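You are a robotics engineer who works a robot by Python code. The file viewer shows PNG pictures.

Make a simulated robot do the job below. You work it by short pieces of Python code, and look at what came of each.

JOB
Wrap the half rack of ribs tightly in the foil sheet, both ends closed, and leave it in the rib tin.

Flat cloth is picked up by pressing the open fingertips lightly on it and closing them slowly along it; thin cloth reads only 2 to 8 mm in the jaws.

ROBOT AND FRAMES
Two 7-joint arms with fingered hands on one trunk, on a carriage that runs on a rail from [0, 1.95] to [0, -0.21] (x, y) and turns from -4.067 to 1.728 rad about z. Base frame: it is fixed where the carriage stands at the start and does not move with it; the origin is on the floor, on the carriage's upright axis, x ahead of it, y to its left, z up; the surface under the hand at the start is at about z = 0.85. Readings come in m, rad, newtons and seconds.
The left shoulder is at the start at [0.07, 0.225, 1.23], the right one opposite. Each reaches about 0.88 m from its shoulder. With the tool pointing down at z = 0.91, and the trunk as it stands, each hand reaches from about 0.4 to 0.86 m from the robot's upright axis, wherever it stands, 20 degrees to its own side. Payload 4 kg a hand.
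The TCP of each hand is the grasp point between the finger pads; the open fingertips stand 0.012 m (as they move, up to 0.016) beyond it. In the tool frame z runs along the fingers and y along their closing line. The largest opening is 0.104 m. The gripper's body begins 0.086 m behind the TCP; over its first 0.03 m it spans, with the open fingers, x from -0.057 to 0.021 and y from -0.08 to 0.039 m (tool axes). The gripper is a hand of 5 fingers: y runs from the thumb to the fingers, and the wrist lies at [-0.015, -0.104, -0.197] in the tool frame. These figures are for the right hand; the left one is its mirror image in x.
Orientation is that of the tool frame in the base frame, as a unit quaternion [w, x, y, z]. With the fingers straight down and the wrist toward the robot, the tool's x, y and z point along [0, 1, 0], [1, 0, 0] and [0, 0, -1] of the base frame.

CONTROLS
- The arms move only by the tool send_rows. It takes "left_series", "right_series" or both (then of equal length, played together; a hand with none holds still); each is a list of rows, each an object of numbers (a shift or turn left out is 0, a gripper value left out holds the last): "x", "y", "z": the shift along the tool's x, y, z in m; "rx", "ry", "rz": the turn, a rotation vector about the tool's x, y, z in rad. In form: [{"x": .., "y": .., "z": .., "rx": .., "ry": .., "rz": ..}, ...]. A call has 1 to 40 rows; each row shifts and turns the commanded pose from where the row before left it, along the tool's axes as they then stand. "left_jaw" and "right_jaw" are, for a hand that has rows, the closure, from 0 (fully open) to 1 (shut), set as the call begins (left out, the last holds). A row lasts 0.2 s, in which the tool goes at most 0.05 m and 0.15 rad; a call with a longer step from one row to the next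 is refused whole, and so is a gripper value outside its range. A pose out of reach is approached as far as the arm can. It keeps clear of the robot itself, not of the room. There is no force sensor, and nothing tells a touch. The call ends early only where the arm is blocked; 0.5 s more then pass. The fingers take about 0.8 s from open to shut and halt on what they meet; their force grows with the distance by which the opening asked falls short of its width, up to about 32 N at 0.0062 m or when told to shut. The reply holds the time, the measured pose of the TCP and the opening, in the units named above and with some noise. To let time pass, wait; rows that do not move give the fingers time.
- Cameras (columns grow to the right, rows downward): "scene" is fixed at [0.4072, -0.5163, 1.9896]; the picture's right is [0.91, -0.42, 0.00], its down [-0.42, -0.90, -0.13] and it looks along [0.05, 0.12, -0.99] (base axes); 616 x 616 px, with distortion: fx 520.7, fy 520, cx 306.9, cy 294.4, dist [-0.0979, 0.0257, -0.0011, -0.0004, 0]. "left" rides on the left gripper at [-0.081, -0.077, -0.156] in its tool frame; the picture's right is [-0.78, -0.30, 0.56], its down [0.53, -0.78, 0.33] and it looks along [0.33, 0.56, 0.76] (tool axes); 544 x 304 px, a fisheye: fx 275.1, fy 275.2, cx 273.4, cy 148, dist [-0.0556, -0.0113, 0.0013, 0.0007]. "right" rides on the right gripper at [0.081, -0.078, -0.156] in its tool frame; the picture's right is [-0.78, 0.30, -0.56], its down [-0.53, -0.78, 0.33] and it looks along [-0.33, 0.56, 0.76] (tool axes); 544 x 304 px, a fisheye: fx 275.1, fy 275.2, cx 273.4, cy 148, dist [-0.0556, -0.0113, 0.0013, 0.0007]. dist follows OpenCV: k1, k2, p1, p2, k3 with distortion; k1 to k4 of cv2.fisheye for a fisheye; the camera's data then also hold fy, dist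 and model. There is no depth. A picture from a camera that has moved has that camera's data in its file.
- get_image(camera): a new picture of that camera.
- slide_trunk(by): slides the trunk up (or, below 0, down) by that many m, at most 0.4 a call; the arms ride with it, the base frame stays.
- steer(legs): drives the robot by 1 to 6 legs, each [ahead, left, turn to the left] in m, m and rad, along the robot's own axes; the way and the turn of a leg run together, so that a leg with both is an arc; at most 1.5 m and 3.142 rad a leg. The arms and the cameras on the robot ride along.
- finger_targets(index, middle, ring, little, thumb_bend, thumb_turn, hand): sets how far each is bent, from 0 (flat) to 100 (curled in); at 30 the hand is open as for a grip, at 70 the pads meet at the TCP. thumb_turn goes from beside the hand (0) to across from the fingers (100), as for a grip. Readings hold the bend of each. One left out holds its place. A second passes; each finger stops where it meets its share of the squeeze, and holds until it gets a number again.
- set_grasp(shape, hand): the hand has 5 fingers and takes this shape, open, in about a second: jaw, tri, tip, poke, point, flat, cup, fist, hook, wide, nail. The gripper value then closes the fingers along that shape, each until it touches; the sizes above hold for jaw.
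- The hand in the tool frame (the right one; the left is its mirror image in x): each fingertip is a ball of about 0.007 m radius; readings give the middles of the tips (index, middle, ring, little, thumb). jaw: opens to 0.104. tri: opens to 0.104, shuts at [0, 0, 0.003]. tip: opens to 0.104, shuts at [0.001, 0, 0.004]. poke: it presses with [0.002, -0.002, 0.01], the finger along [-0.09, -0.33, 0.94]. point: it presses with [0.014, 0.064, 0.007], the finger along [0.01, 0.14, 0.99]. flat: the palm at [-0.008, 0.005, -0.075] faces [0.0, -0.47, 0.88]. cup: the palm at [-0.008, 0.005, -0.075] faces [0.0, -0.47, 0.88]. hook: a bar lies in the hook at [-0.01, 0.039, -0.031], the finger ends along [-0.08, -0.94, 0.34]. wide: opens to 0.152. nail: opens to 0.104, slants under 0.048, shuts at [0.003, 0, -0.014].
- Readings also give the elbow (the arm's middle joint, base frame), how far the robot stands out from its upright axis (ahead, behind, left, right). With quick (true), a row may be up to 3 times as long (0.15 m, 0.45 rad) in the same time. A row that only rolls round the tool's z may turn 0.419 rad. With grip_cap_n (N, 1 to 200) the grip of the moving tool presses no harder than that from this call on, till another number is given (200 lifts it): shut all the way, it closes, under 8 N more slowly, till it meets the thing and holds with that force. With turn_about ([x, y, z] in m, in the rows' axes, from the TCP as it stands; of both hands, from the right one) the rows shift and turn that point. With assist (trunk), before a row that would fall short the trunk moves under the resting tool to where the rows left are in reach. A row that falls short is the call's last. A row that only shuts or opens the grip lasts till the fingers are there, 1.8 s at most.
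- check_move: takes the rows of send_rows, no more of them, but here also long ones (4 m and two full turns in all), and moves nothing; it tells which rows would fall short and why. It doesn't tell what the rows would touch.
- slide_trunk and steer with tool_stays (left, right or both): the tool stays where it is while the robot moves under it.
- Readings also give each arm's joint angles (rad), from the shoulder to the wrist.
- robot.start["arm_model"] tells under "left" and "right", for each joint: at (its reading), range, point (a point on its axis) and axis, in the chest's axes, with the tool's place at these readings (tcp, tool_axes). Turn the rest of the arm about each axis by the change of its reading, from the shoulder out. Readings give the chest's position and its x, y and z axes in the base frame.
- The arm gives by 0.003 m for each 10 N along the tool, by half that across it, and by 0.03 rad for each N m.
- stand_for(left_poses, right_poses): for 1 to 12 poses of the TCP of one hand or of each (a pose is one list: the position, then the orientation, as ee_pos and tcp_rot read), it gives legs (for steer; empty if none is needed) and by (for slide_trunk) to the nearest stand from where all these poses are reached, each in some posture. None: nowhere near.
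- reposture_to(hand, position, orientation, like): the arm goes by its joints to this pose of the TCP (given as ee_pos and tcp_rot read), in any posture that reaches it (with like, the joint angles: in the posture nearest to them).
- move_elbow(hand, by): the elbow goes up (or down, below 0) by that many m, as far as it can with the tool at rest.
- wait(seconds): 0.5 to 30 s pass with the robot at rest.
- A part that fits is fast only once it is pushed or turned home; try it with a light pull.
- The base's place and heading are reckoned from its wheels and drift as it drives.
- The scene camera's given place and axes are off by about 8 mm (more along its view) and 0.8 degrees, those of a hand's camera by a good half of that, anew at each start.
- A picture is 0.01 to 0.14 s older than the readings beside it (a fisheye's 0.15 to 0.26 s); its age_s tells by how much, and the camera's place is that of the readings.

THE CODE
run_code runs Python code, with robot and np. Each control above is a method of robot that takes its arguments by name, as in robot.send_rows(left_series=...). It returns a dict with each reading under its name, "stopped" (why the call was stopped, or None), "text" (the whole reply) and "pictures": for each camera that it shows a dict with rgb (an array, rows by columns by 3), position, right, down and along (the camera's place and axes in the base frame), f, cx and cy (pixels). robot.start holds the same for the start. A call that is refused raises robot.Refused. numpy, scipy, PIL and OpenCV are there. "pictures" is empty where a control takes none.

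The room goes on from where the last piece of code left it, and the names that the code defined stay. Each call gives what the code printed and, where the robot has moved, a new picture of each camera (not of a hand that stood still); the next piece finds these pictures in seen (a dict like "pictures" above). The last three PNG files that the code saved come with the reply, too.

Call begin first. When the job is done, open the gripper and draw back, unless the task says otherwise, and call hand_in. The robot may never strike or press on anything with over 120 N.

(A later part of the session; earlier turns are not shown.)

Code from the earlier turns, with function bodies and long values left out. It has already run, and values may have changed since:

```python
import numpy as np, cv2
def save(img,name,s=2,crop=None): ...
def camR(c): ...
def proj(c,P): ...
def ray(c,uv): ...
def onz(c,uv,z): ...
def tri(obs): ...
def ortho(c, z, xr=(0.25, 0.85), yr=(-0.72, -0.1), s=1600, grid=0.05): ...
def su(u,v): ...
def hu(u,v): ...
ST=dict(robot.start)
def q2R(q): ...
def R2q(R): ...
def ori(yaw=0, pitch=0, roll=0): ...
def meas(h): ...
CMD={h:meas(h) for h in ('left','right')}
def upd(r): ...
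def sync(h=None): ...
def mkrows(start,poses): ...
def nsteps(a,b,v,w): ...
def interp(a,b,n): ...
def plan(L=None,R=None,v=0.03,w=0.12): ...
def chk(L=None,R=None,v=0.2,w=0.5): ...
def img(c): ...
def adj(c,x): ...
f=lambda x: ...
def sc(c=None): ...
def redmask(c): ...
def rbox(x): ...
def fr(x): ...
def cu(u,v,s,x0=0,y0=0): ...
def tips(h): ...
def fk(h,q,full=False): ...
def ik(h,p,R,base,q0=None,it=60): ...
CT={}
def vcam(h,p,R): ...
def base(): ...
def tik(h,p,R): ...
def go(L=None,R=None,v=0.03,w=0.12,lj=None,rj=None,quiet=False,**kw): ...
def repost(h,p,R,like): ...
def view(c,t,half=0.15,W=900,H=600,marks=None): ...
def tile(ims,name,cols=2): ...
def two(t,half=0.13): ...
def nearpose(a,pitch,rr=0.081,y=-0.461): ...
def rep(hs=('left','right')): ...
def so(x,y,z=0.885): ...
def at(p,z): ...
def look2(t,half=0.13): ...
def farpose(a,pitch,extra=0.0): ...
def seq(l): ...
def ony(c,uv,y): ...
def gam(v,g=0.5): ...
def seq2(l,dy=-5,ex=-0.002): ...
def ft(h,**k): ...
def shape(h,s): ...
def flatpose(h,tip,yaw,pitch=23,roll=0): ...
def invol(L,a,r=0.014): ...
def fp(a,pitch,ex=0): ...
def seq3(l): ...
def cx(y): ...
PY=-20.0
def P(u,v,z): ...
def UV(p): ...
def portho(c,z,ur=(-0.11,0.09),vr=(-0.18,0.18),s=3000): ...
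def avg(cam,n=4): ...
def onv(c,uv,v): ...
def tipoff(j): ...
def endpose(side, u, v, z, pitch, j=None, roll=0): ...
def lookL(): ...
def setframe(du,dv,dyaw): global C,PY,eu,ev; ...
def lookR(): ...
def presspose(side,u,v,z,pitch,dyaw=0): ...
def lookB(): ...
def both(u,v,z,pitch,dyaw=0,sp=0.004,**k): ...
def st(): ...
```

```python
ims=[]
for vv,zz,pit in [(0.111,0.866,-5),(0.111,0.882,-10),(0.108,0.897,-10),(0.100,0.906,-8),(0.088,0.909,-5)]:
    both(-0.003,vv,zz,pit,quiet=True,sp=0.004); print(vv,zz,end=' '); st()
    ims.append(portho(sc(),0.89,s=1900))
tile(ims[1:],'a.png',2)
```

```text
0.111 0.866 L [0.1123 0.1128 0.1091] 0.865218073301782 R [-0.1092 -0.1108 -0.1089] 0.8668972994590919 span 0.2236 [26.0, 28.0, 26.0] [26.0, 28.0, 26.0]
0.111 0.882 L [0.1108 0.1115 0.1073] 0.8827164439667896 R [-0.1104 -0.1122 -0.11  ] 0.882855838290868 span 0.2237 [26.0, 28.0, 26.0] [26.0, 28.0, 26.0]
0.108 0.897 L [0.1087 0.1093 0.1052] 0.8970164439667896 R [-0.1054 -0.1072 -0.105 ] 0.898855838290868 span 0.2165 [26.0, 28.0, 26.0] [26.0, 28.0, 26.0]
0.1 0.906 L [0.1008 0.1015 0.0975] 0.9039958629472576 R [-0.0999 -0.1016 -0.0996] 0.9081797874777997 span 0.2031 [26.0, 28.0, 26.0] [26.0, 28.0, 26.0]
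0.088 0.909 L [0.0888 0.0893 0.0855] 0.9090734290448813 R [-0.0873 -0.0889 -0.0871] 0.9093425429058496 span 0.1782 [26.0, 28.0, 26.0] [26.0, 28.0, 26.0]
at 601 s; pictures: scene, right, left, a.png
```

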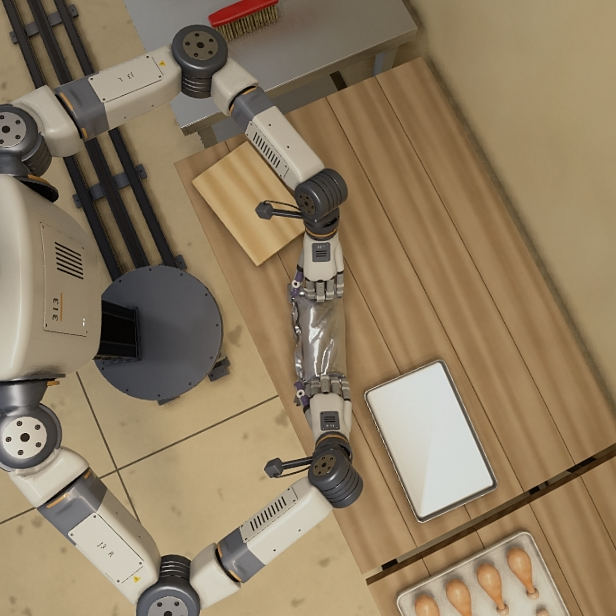

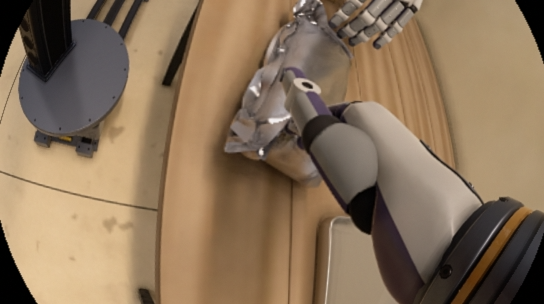

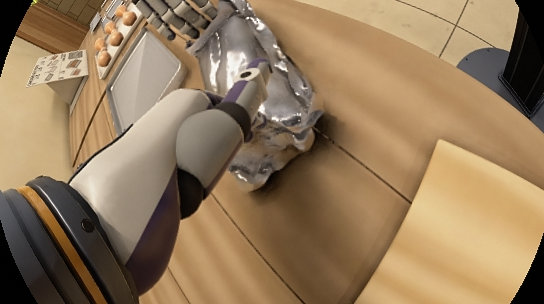

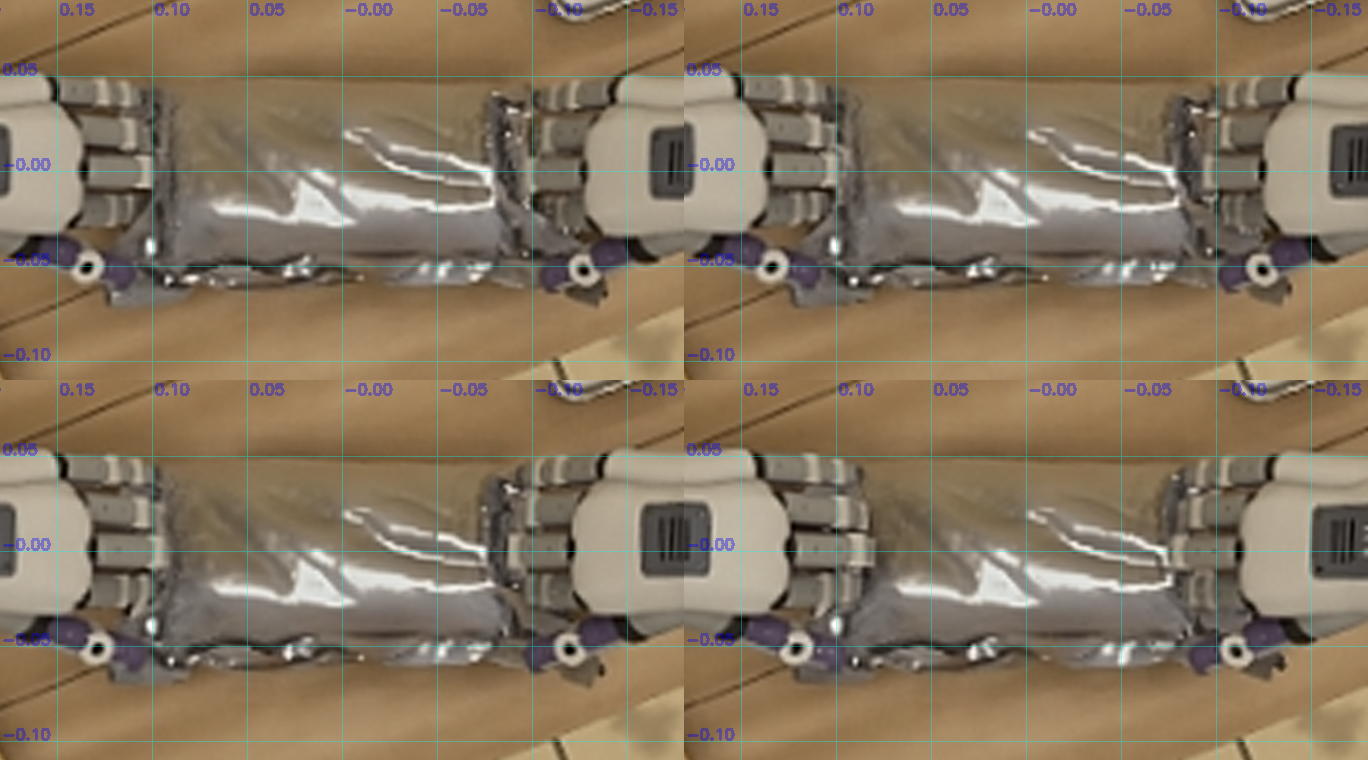

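```python
for vv,zz in [(0.086,0.905),(0.086,0.901),(0.086,0.898)]:
    both(-0.003,vv,zz,-5,quiet=True,sp=0.002); print(vv,zz,end=' '); st()
    if UV(tips('left'))[1,2]-zz>0.003 or UV(tips('right'))[1,2]-zz>0.003: break
both(-0.003,0.086,0.94,-5,quiet=True,sp=0.008)
go(L=[presspose(1,0.02,0.16,0.945,10),presspose(1,0.04,0.165,0.915,40)],R=[presspose(-1,0.01,0.16,0.945,10),presspose(-1,0.03,0.165,0.915,40)],v=0.02,w=0.1)
tile([view(avg('left'),P(-0.01,0.11,0.88),0.085,700,450),view(avg('right'),P(-0.01,-0.11,0.88),0.085,700,450),portho(avg('scene'),0.885,s=1900)],'a.png',2)
```

```text
0.086 0.905 L [0.0863 0.0868 0.083 ] 0.9041011588749901 R [-0.0854 -0.087  -0.0852] 0.9051269572496908 span 0.1738 [26.0, 28.0, 26.0] [26.0, 28.0, 26.0]
0.086 0.901 L [0.0851 0.0856 0.0818] 0.8994758866766646 R [-0.0845 -0.0862 -0.0844] 0.9011208158277824 span 0.1718 [26.0, 28.0, 26.0] [26.0, 28.0, 26.0]
0.086 0.898 L [0.0849 0.0863 0.0826] 0.8972983981821527 R [-0.0851 -0.0867 -0.0849] 0.8989208158277824 span 0.1730 [26.0, 28.0, 26.0] [26.0, 28.0, 26.0]
left pos [ 0.577  -0.3006  0.8742] err [ 0.5  0.2 -2.3] rerr 0.006 w 0.0439 q [ 0.9  0.5 -1.   1.   2.4 -1.3 -1.8] elb [0.41 0.06 1.04]
right pos [ 0.4027 -0.696   0.877 ] err [ 0.4 -0.7  0.5] rerr 0.007 w 0.0435 q [ 0.8  0.8 -0.9  0.8  2.5 -1.6 -1.9] elb [ 0.08 -0.73  1.07]
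at 607 s; pictures: scene, right, left, a.png
```

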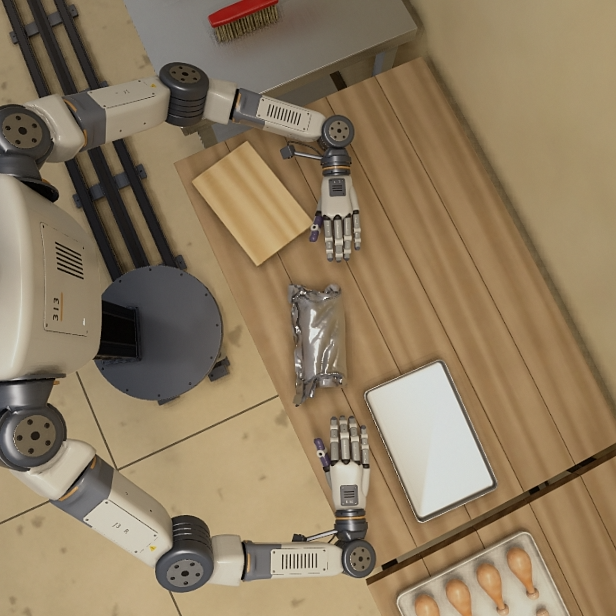

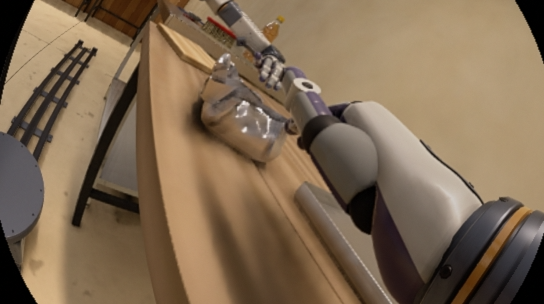

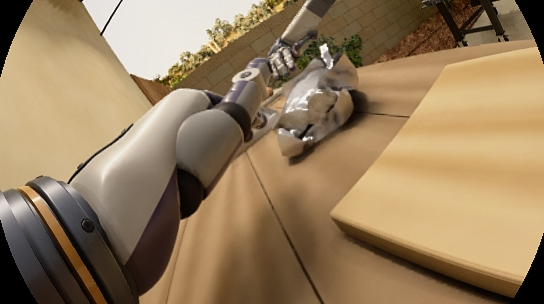

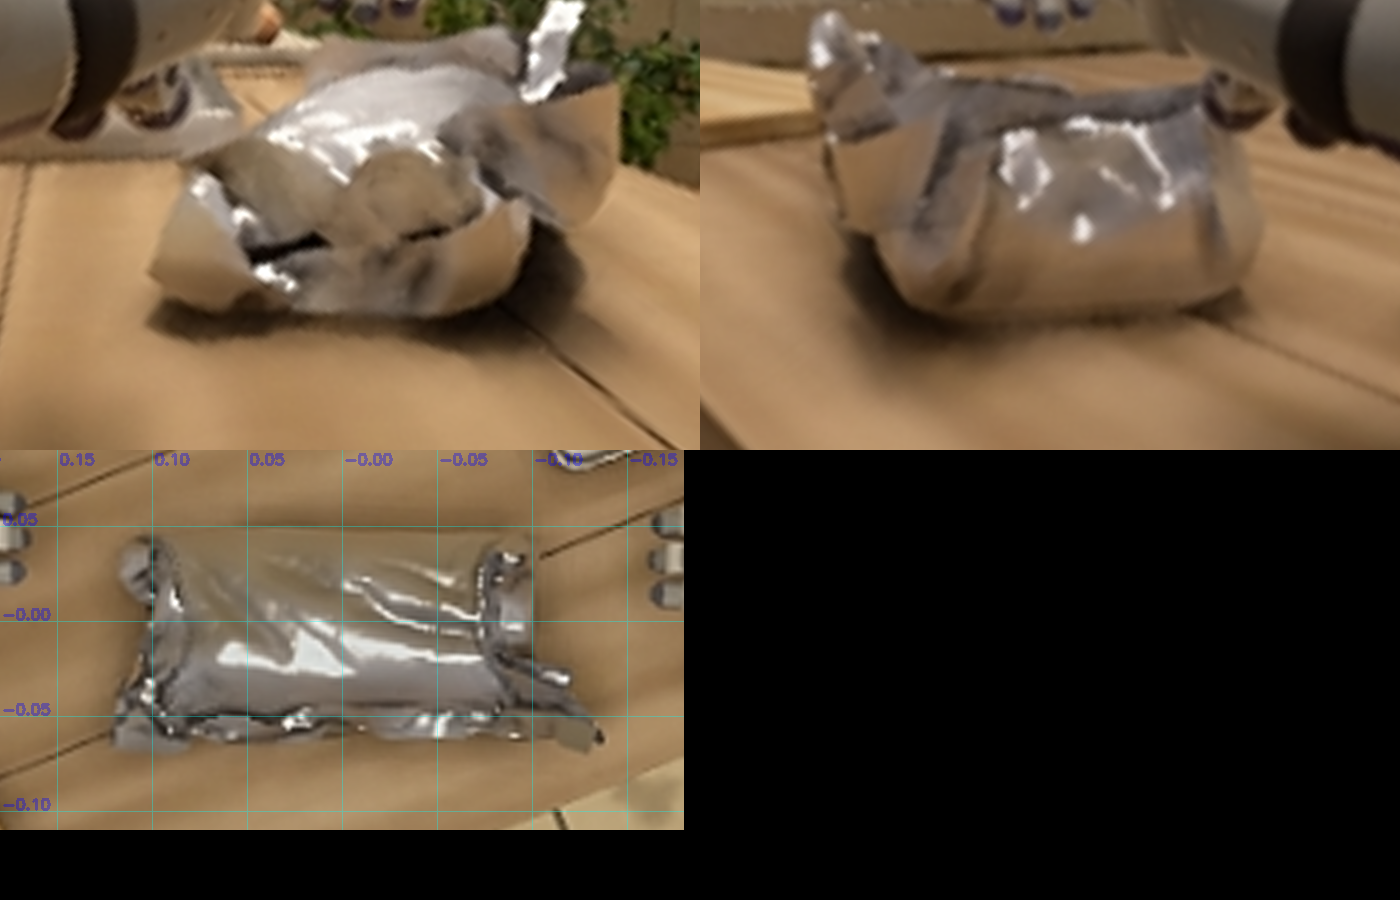

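```python
def pressends(u,vs=(0.13,0.118,0.112,0.109,0.106,0.103),z=0.863,dyaw=0,pit=-5):
    go(L=[presspose(1,u,0.16,0.92,pit,dyaw),presspose(1,u,0.15,z,pit,dyaw)],R=[presspose(-1,u,0.16,0.92,pit,dyaw),presspose(-1,u,0.15,z,pit,dyaw)],v=0.015,w=0.1,quiet=True)
    for vv in vs:
        both(u,vv,z,pit,dyaw,quiet=True,sp=0.004 if vv>0.115 else 0.002); print(vv,end=' '); st()
        a=UV(tips('left'));b=UV(tips('right'))
        if a[1,1]-b[1,1]-2*vv>0.0085: break
    return vv
vv=pressends(0.022)
save(portho(sc(),0.885,s=2700),'a.png',1)
```

```text
0.13 L [0.1294 0.1297 0.1269] 0.8594615657907627 R [-0.1294 -0.131  -0.1292] 0.8636718893797257 span 0.2607 [26.0, 28.0, 26.0] [26.0, 28.0, 26.0]
0.118 L [0.1177 0.118  0.1159] 0.8598615657907628 R [-0.1174 -0.1189 -0.1171] 0.8623718893797258 span 0.2370 [26.0, 28.0, 26.0] [26.0, 28.0, 26.0]
0.112 L [0.1111 0.1128 0.1093] 0.8601579419140911 R [-0.1101 -0.1117 -0.1098] 0.8638718893797257 span 0.2245 [26.0, 28.0, 26.0] [26.0, 28.0, 26.0]
0.109 L [0.1086 0.1103 0.1068] 0.8605579419140911 R [-0.1079 -0.1095 -0.1077] 0.8621718893797258 span 0.2199 [26.0, 28.0, 26.0] [26.0, 28.0, 26.0]
0.106 L [0.1067 0.1096 0.1043] 0.8604823423682796 R [-0.106  -0.1102 -0.1058] 0.8637145777288864 span 0.2198 [26.0, 29.0, 26.0] [26.0, 29.0, 26.0]
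0.103 L [0.1039 0.1074 0.1017] 0.8587549147868822 R [-0.1047 -0.1107 -0.1046] 0.8640866289604084 span 0.2181 [26.0, 29.0, 26.0] [26.0, 30.0, 26.0]
at 616 s; pictures: scene, right, left, a.png
```

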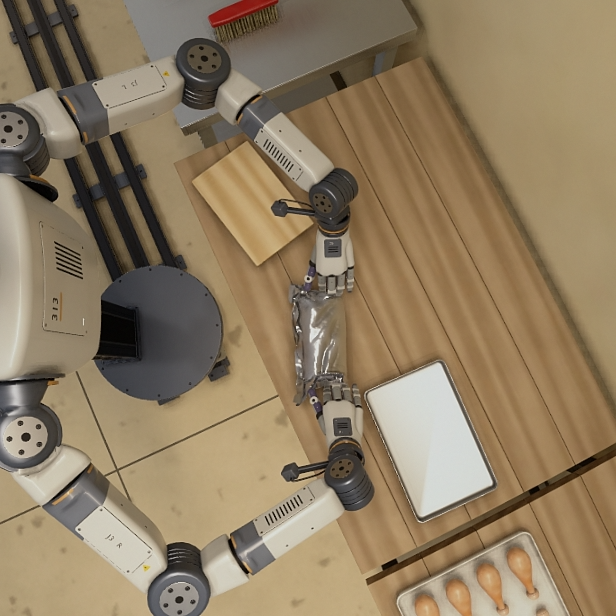

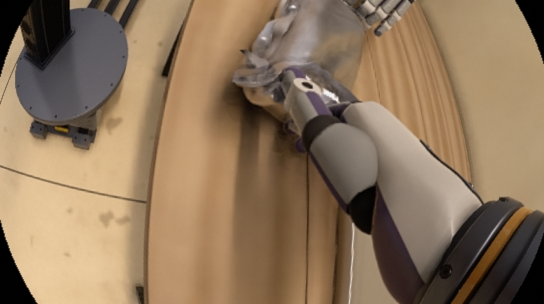

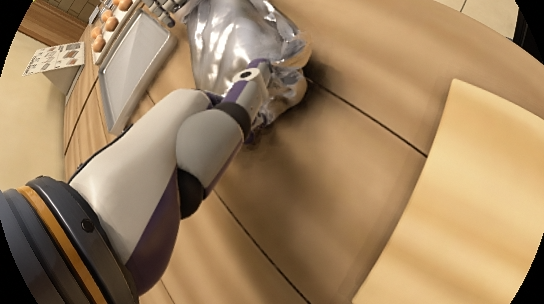

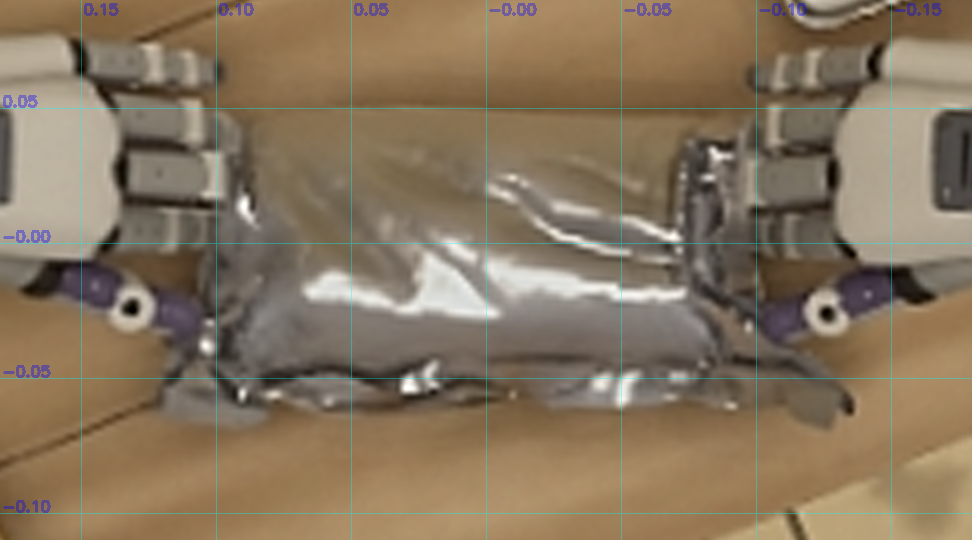

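```python
u=0.022
for vv,zz,pit in [(0.106,0.866,5),(0.104,0.870,12),(0.106,0.880,8),(0.107,0.892,0),(0.100,0.901,-5),(0.088,0.902,-5),(0.086,0.897,-5)]:
    both(u,vv,zz,pit,quiet=True,sp=0.003); print(vv,zz,end=' '); st()
both(u,0.086,0.94,-5,quiet=True,sp=0.008)
def inspect_ends(uL=0.04,uR=0.03):
    go(L=[presspose(1,0.02,0.16,0.945,10),presspose(1,uL,0.165,0.915,40)],R=[presspose(-1,0.01,0.16,0.945,10),presspose(-1,uR,0.165,0.915,40)],v=0.02,w=0.1)
    tile([view(avg('left'),P(-0.01,0.11,0.88),0.085,700,450),view(avg('right'),P(-0.01,-0.11,0.88),0.085,700,450),portho(avg('scene'),0.885,s=1900)],'a.png',2)
inspect_ends()
```

```text
0.106 0.866 L [0.1062 0.1056 0.1045] 0.8641837987486277 R [-0.1056 -0.1078 -0.1057] 0.8651327746519574 span 0.2133 [26.0, 27.0, 26.0] [26.0, 28.0, 26.0]
0.104 0.87 L [0.1046 0.104  0.1032] 0.8668382118848776 R [-0.1051 -0.1059 -0.1046] 0.8679983430583672 span 0.2100 [26.0, 28.0, 26.0] [26.0, 28.0, 26.0]
0.106 0.88 L [0.1058 0.1055 0.1042] 0.875838101996897 R [-0.1059 -0.1069 -0.1052] 0.8797513266830823 span 0.2125 [26.0, 28.0, 26.0] [26.0, 28.0, 26.0]
0.107 0.892 L [0.1064 0.1066 0.1044] 0.8876681820681821 R [-0.1077 -0.1094 -0.1068] 0.8910907606126005 span 0.2160 [26.0, 28.0, 26.0] [26.0, 28.0, 26.0]
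0.1 0.901 L [0.0993 0.0997 0.097 ] 0.8966360031371011 R [-0.099  -0.1011 -0.0981] 0.8993837699841466 span 0.2008 [26.0, 28.0, 26.0] [26.0, 28.0, 26.0]
0.088 0.902 L [0.0871 0.0879 0.0847] 0.8990070544156076 R [-0.0884 -0.0905 -0.0875] 0.9005837699841467 span 0.1784 [26.0, 28.0, 26.0] [26.0, 28.0, 26.0]
0.086 0.897 L [0.0866 0.0874 0.0842] 0.8952070544156076 R [-0.0864 -0.0885 -0.085 ] 0.8956837699841467 span 0.1759 [26.0, 28.0, 26.0] [26.0, 28.0, 26.0]
left pos [ 0.5767 -0.3026  0.8734] err [ 0.2 -1.8 -3.1] rerr 0.004 w 0.0439 q [ 0.9  0.5 -1.1  1.   2.4 -1.3 -1.8] elb [0.41 0.06 1.05]
right pos [ 0.404  -0.6952  0.8762] err [ 1.7  0.1 -0.3] rerr 0.005 w 0.0436 q [ 0.8  0.8 -0.9  0.8  2.5 -1.6 -1.9] elb [ 0.09 -0.73  1.07]
at 630 s; pictures: scene, right, left, a.png
```

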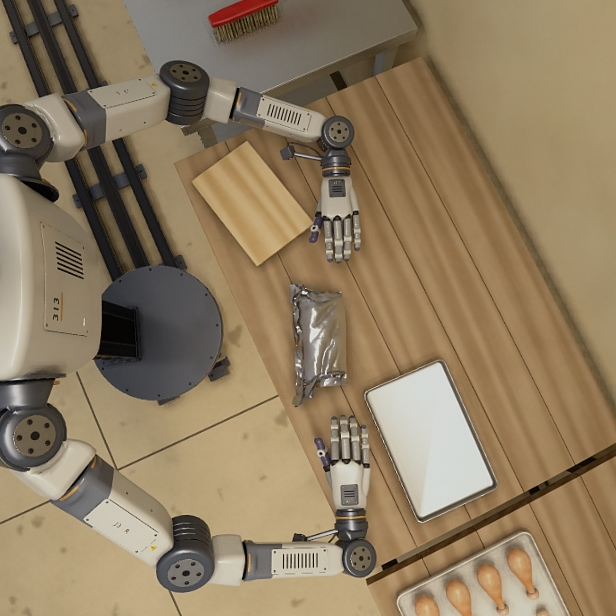

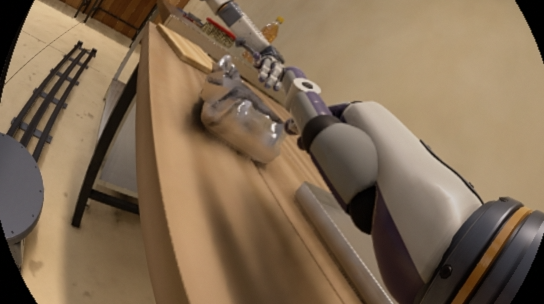

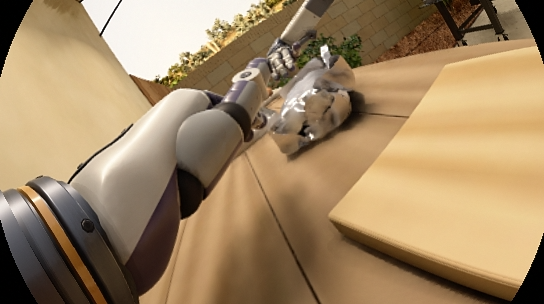

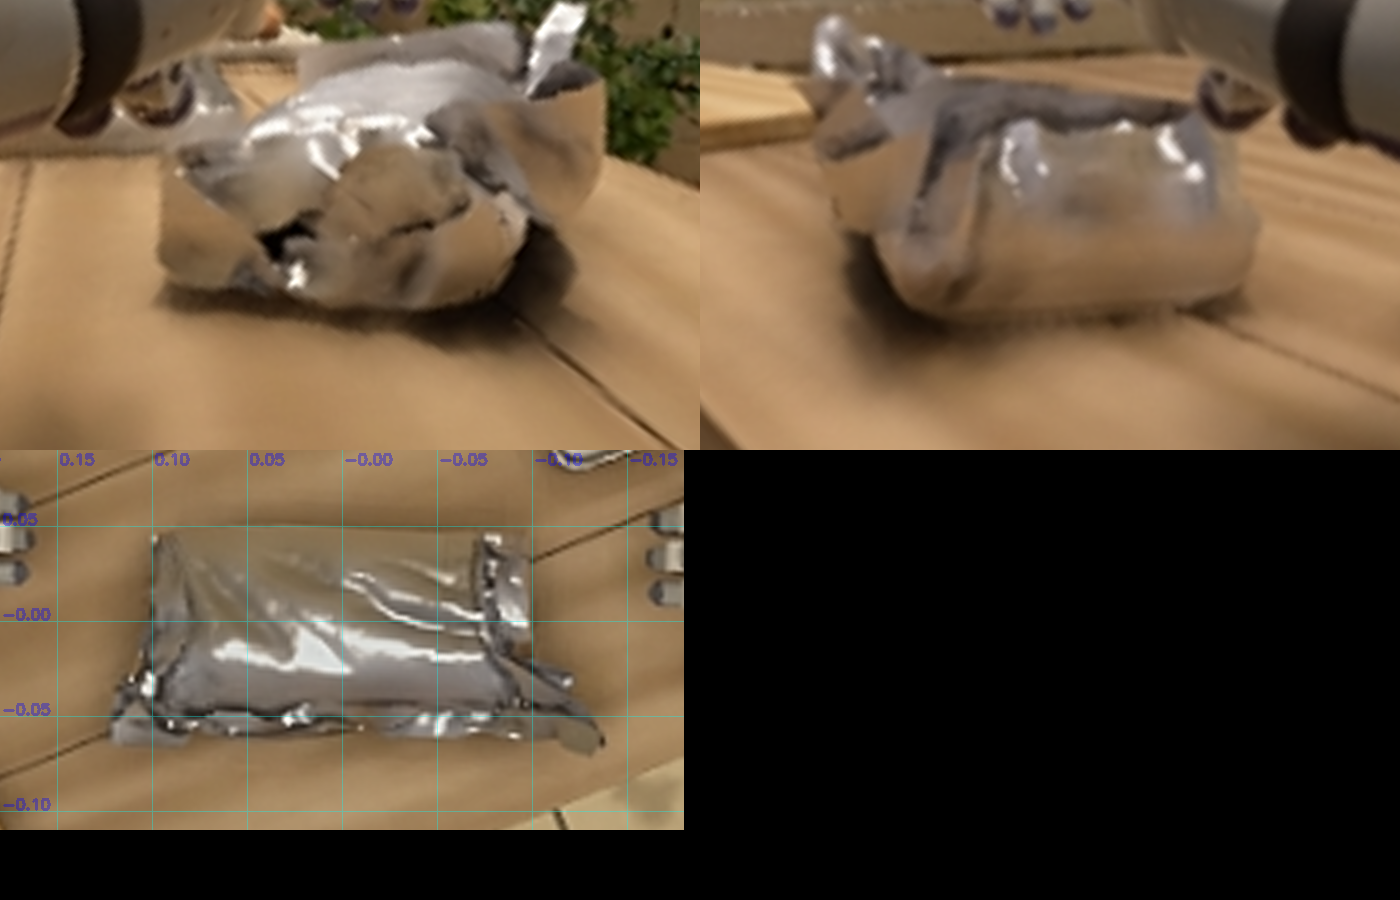

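```python
c0=avg('left',6)
t1=presspose(1,0.105,0.165,0.925,44); t2=presspose(1,0.105,0.07,0.925,44)
tik('left',*t1); tik('left',*t2); print(UV(t2[0]+t2[1]@CT['left'][0]))
chk(L=[t1,t2])
```

```text
left ik err 0.0032 [ 1.12  0.14 -1.05  0.06  2.46 -1.65 -2.01] elbow [ 0.4419 -0.0704  1.0844] wrist [ 0.7304 -0.1385  0.9525] cam [ 0.6242 -0.1464  0.9412]
left ik err 0.0000 [ 1.04  0.14 -1.06  0.39  2.45 -1.38 -1.88] elbow [ 0.4298 -0.0851  1.0671] wrist [ 0.694  -0.2263  0.9525] cam [ 0.5878 -0.2342  0.9412]
[[0.0139 0.2815 0.9412]]
left hand would fall short: row 1 (row 1: the arm is stretched; short by 0.004 m and 0.0 rad; another posture of the arm reaches the last pose; with assist the robot looks for a place from which the rows are in reach)
left fingertips at the last pose, as now bent (base frame): [[0.576, -0.457, 0.923], [0.591, -0.465, 0.921], [0.607, -0.47, 0.928], [0.634, -0.462, 0.941], [0.559, -0.409, 0.953]]
at 630 s; pictures: scene
```

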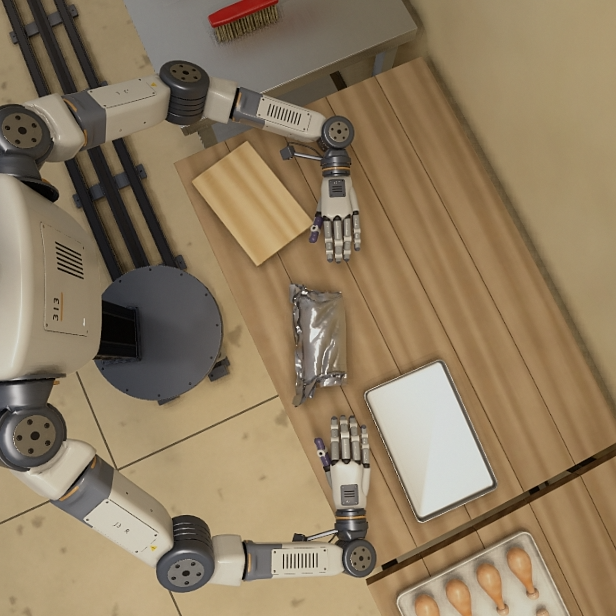

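```python
t1=presspose(1,0.07,0.12,0.935,40); t2=presspose(1,0.09,0.02,0.932,42)
r=chk(L=[t1,t2])
if 'every row' in r['text']:
    go(L=[t1,t2],v=0.02,w=0.1)
    c1=avg('left',6); print(UV(c1['position']))
    v0=view(c0,P(0.0,0.10,0.875),0.07,900,560); v1=view(c1,P(0.0,0.10,0.875),0.07,900,560)
    tile([v0,v1,gam(v0['rgb']) if False else ((v1['rgb']/255.)**0.5*255).astype(np.uint8)],'a.png',2)
```

```text
every row is in reach
left fingertips at the last pose, as now bent (base frame): [[0.543, -0.497, 0.931], [0.558, -0.506, 0.928], [0.574, -0.511, 0.935], [0.601, -0.503, 0.949], [0.526, -0.45, 0.962]]
left pos [ 0.5663 -0.4555  0.8888] err [-0.4 -0.3 -2.9] rerr 0.002 w 0.0439 q [ 1.   0.2 -1.1  0.7  2.4 -1.2 -1.7] elb [ 0.42 -0.07  1.05]
[[-0.0044  0.2289  0.9523]]
at 632 s; pictures: scene, left, a.png
```

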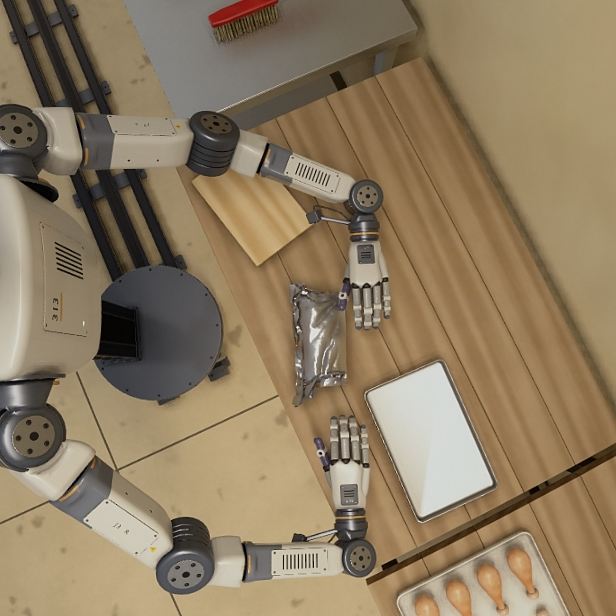

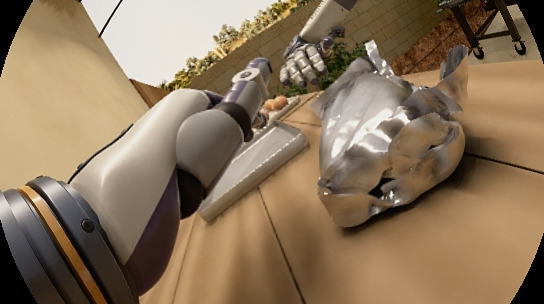

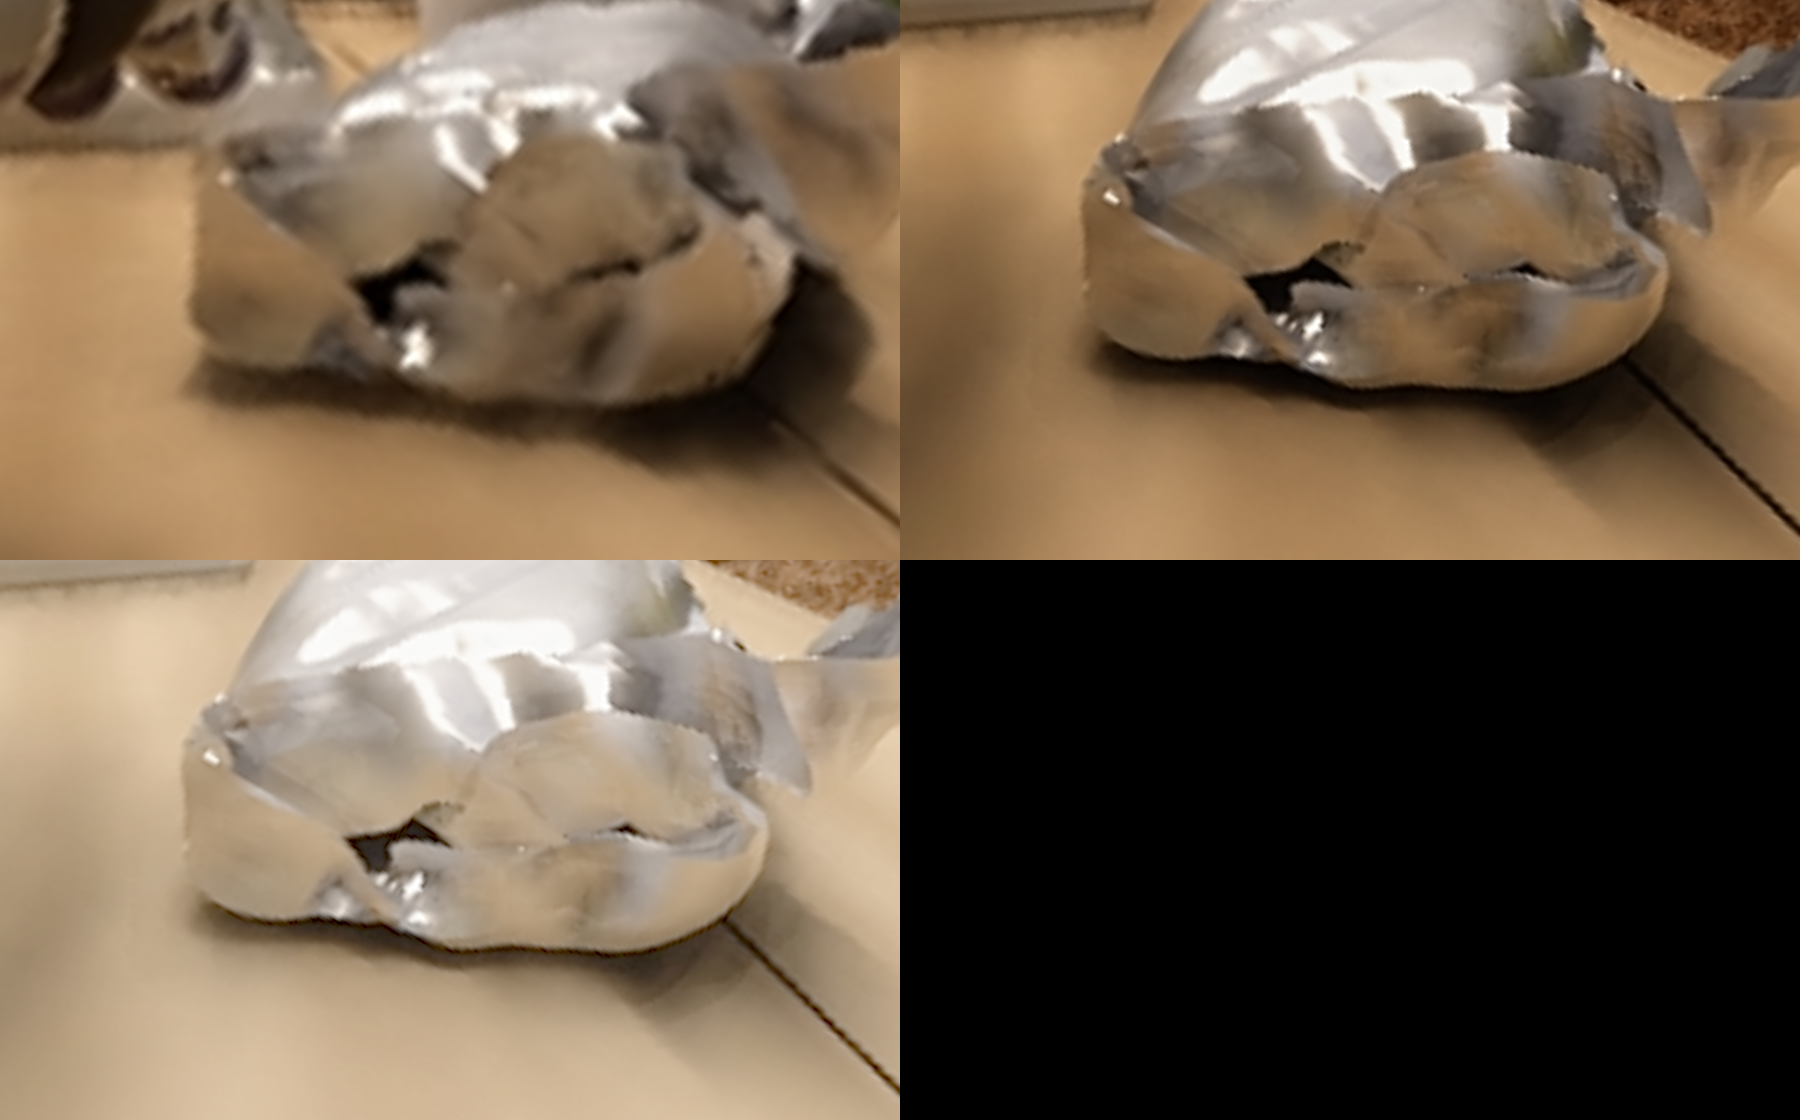

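```python
for n,a,b in [('gap left',(355,283),(345,278)),('gap top',(420,258),(418,258)),('gap bot',(380,322),(378,312)),('gap right',(445,282),(445,283)),('lipcorner',(397,290),(395,286)),('far top',(228,178),(212,197)),('inner top',(560,135),(600,152)),('slit2',(630,268),(625,268)),('bottom',(560,405),(600,390))]:
    r=tri([(v0,a),(v1,b)]); print(n,r[1],UV(r[0]))
```

```text
gap left [0.0004, 0.0004] [[0.0167 0.0957 0.8726]]
gap top [0.0, 0.0] [[0.0051 0.0985 0.878 ]]
gap bot [0.0001, 0.0001] [[0.0119 0.097  0.8669]]
gap right [0.0, 0.0] [[0.0007 0.1005 0.8747]]
lipcorner [0.0, 0.0] [[0.0088 0.0981 0.8725]]
far top [0.0, 0.0] [[0.0344 0.1038 0.8906]]
inner top [0.0011, 0.0011] [[-0.0192  0.1115  0.9009]]
slit2 [0.0006, 0.0006] [[-0.0274  0.0991  0.8776]]
bottom [0.0026, 0.0026] [[-0.0211  0.1111  0.8608]]
at 632 s; pictures: none, as the robot has not moved
```

```python
go(L=[presspose(1,0.05,0.0,0.94,30),presspose(1,-0.003,-0.015,0.925,15)],v=0.015,w=0.1)
def pressdown(side,u,v,z0,z1,pit,lim=0.002,dyaw=0):
    h='left' if side>0 else 'right'; k='L' if side>0 else 'R'
    go(**{k:presspose(side,u,v,z0,pit,dyaw)},v=0.006,w=0.1,quiet=True)
    e0=(meas(h)[0]-CMD[h][0])[2]
    for z in np.arange(z0-0.003,z1-1e-6,-0.003):
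        go(**{k:presspose(side,u,v,z,pit,dyaw)},v=0.003,quiet=True)
        e=(meas(h)[0]-CMD[h][0])[2]; t=UV(tips(h)); print('%.3f e %.1f'%(z,e*1000),t[:3,2],ST[h+'_bend'][:3])
        if t[1,2]-z-e0>lim: break
    return z
zh=pressdown(1,-0.003,-0.015,0.912,0.888,15,0.003)
save(portho(sc(),0.885,s=2700),'a.png',1)
```

```text
left pos [ 0.4716 -0.4404  0.9091] err [-0.7 -0.4 -2.4] rerr 0.003 w 0.0439 q [ 1.2  0.4 -1.5  1.4  2.  -0.8 -0.9] elb [0.46 0.   1.12]
0.909 e -1.1 [0.9101 0.9071 0.9134] [26.0, 28.0, 26.0]
0.906 e -2.4 [0.9058 0.9028 0.9091] [26.0, 28.0, 26.0]
0.903 e -2.5 [0.9027 0.8997 0.906 ] [26.0, 28.0, 26.0]
0.900 e -2.2 [0.9    0.8978 0.9033] [26.0, 28.0, 26.0]
0.897 e -2.6 [0.8963 0.8944 0.8999] [26.0, 28.0, 26.0]
0.894 e -1.5 [0.8946 0.8924 0.8983] [26.0, 27.0, 26.0]
0.891 e 0.4 [0.894  0.8923 0.8978] [26.0, 27.0, 26.0]
0.888 e 2.4 [0.8932 0.8923 0.8973] [26.0, 27.0, 26.0]
at 639 s; pictures: scene, left, a.png
```

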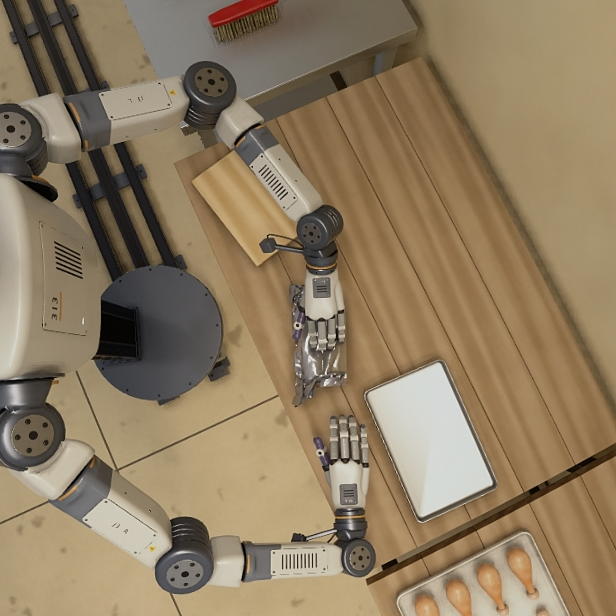

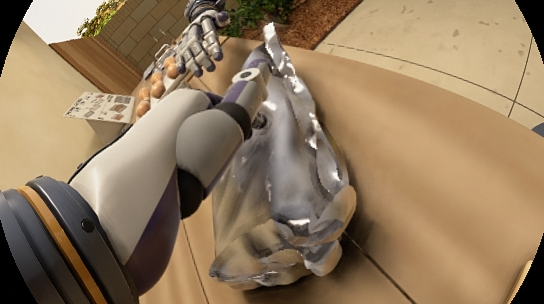

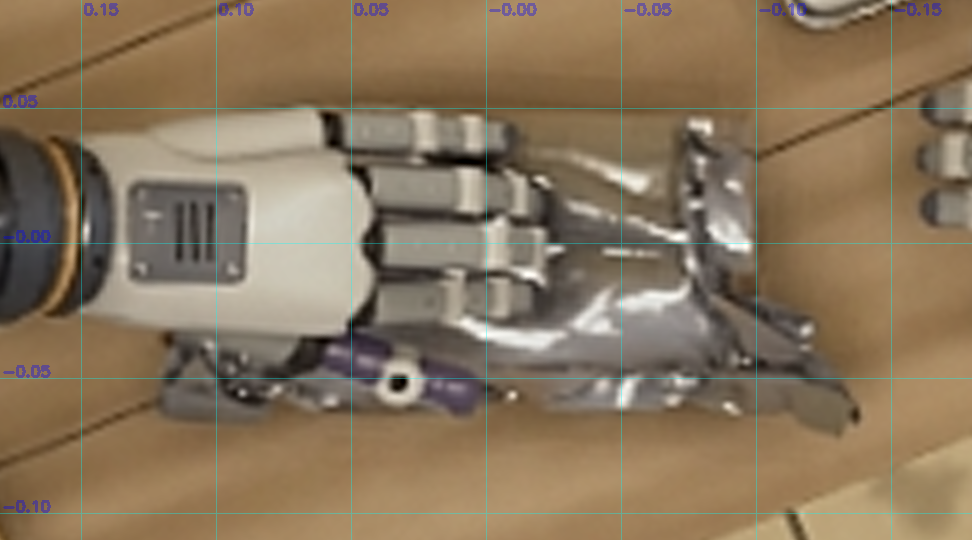

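```python
path=[presspose(-1,-0.03,0.175,0.92,10,20),presspose(-1,-0.095,0.155,0.90,-5,55),presspose(-1,-0.095,0.128,0.868,-5,55),presspose(-1,-0.06,0.122,0.868,-5,50),presspose(-1,-0.035,0.118,0.868,-5,30),presspose(-1,-0.02,0.113,0.868,-5,5)]
r=chk(R=path)
if 'every row' in r['text']:
    go(R=path[:3],v=0.015,w=0.1); ims=[portho(sc(),0.885,s=1900)]
    for p in path[3:]:
        go(R=p,v=0.005,w=0.06); ims.append(portho(sc(),0.885,s=1900))
    tile(ims,'a.png',2)
```

```text
every row is in reach
right fingertips at the last pose, as now bent (base frame): [[0.391, -0.577, 0.871], [0.406, -0.587, 0.867], [0.422, -0.592, 0.872], [0.441, -0.602, 0.895], [0.358, -0.565, 0.918]]
STOPPED: stopped in row 7 (left hand): the arm was blocked; the commanded pose is now the measured one
t: 641.0
right joints allow a turn about the tool's z of: [0.698, -2.094]
stopped in row 7 (left hand): the arm was blocked; the commanded pose is now the measured one
right pos [ 0.3501 -0.6859  0.8976] err [  83.5 -112.2   21.1] rerr 0.837 w 0.0436 q [ 0.6  1.2 -0.9  1.5  2.4 -1.  -1.5] elb [-0.04 -0.77  1.13]
Traceback (most recent call last):
  File "code121", line 4, in <module>
    go(R=path[:3],v=0.015,w=0.1); ims=[portho(sc(),0.885,s=1900)]
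    ~~^^^^^^^^^^^^^^^^^^^^^^^^^^
  File "code15", line 14, in go
    rep(out.keys()); sync(); raise RuntimeError('stopped/short')
                             ^^^^^^^^^^^^^^^^^^^^^^^^^^^^^^^^^^^
RuntimeError: stopped/short
at 641 s; pictures: scene, right, left
```

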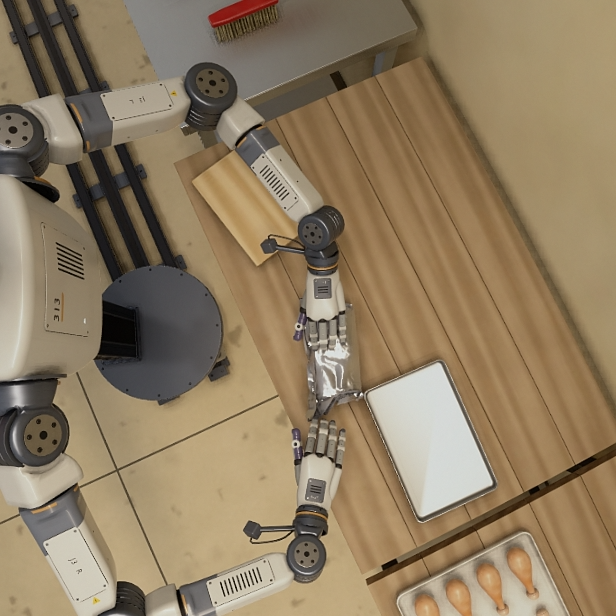

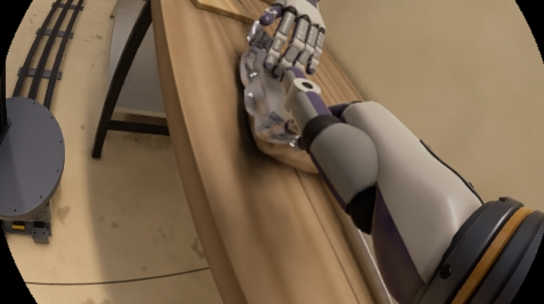

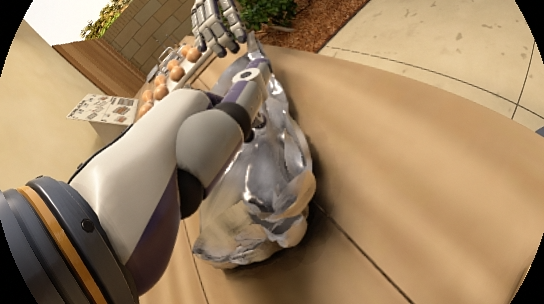

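```python
rep(); print(UV(tips('left')))
p,R=CMD['left']; go(L=(p+[0,0,0.04],R),v=0.01)
c=avg('scene')
tile([portho(c,0.885,ur=(-0.09,0.13),vr=(-0.2,0.16),s=2700)],'a.png',1)
save(ortho(c,0.875,(0.42,0.75),(-1.0,-0.55),2200),'b.png',1)
```

```text
left pos [ 0.4734 -0.4446  0.8785] err [0. 0. 0.] rerr 0.000 w 0.0439 q [ 1.1  0.4 -1.5  1.4  2.  -0.7 -1.1] elb [ 0.45 -0.    1.1 ]
right pos [ 0.3501 -0.6859  0.8976] err [0. 0. 0.] rerr 0.000 w 0.0436 q [ 0.6  1.2 -0.9  1.5  2.4 -1.  -1.5] elb [-0.04 -0.77  1.13]
[[-0.0168 -0.0187  0.896 ]
 [-0.0014 -0.0161  0.8925]
 [ 0.0166 -0.0196  0.9   ]
 [ 0.0385 -0.0082  0.9192]
 [-0.0522  0.0034  0.9398]]
left pos [ 0.4738 -0.4427  0.9206] err [0.4 1.9 2.1] rerr 0.006 w 0.0439 q [ 1.2  0.4 -1.5  1.5  2.  -0.8 -1. ] elb [0.46 0.   1.12]
at 644 s; pictures: scene, left, a.png, b.png
```

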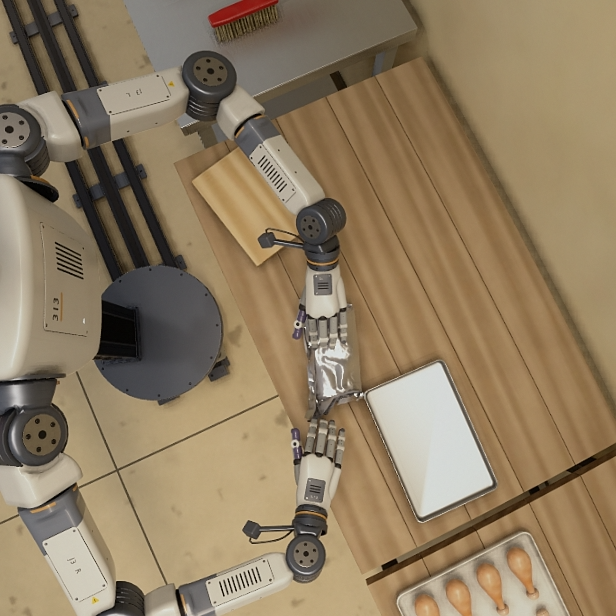

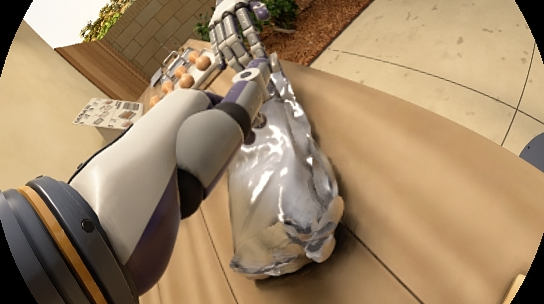

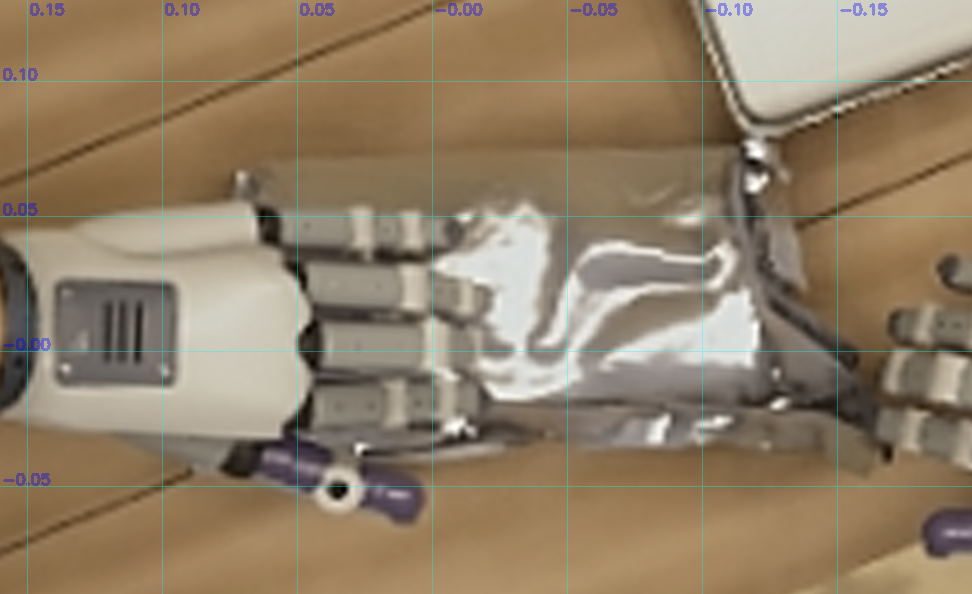

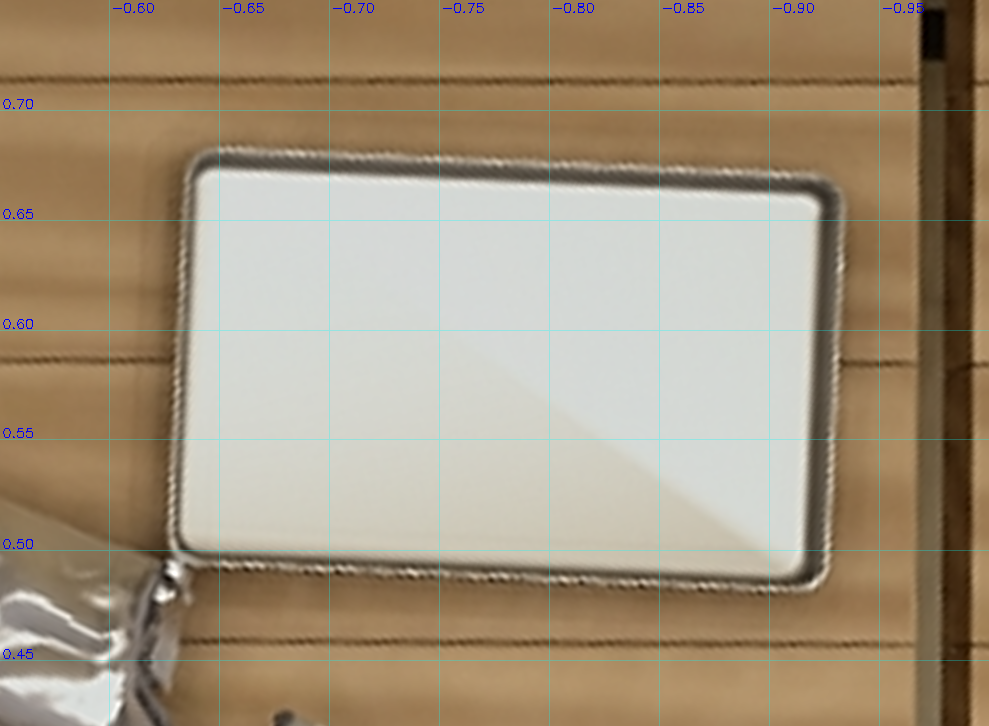

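```python
setframe(0.027,-0.035,1.0)
print(UV(tips('right')))
go(L=presspose(1,-0.003,0.22,0.95,5),v=0.02,w=0.1)
go(R=[presspose(-1,-0.03,0.165,0.93,0,5),presspose(-1,0.0,0.15,0.93,0,0),presspose(-1,0.0,0.135,0.866,0,0)],v=0.012,w=0.1)
print(UV(tips('right')))
c=sc(); tile([portho(c,0.885,ur=(-0.09,0.13),vr=(-0.2,0.16),s=2700)],'a.png',1)
```

```text
[ 0.4788 -0.5316  0.    ] -21.5
[[-0.0557 -0.1295  0.9211]
 [-0.0387 -0.134   0.9162]
 [-0.0217 -0.1374  0.9223]
 [-0.0038 -0.1514  0.9429]
 [-0.0946 -0.1444  0.9627]]
left pos [ 0.5716 -0.2629  0.9498] err [ 1.9 -0.3  2.3] rerr 0.007 w 0.0439 q [ 1.3  0.8 -1.5  1.5  2.  -1.1 -1.1] elb [0.45 0.11 1.17]
right pos [ 0.3945 -0.7102  0.8696] err [-1.3  2.   0.6] rerr 0.005 w 0.0436 q [ 0.9  1.  -1.   1.3  1.9 -1.3 -1.4] elb [ 0.06 -0.76  1.11]
[[-0.0196 -0.1328  0.8698]
 [-0.002  -0.1345  0.8655]
 [ 0.0153 -0.1314  0.8711]
 [ 0.0358 -0.1327  0.8938]
 [-0.0541 -0.1417  0.9167]]
at 650 s; pictures: scene, right, left, a.png
```

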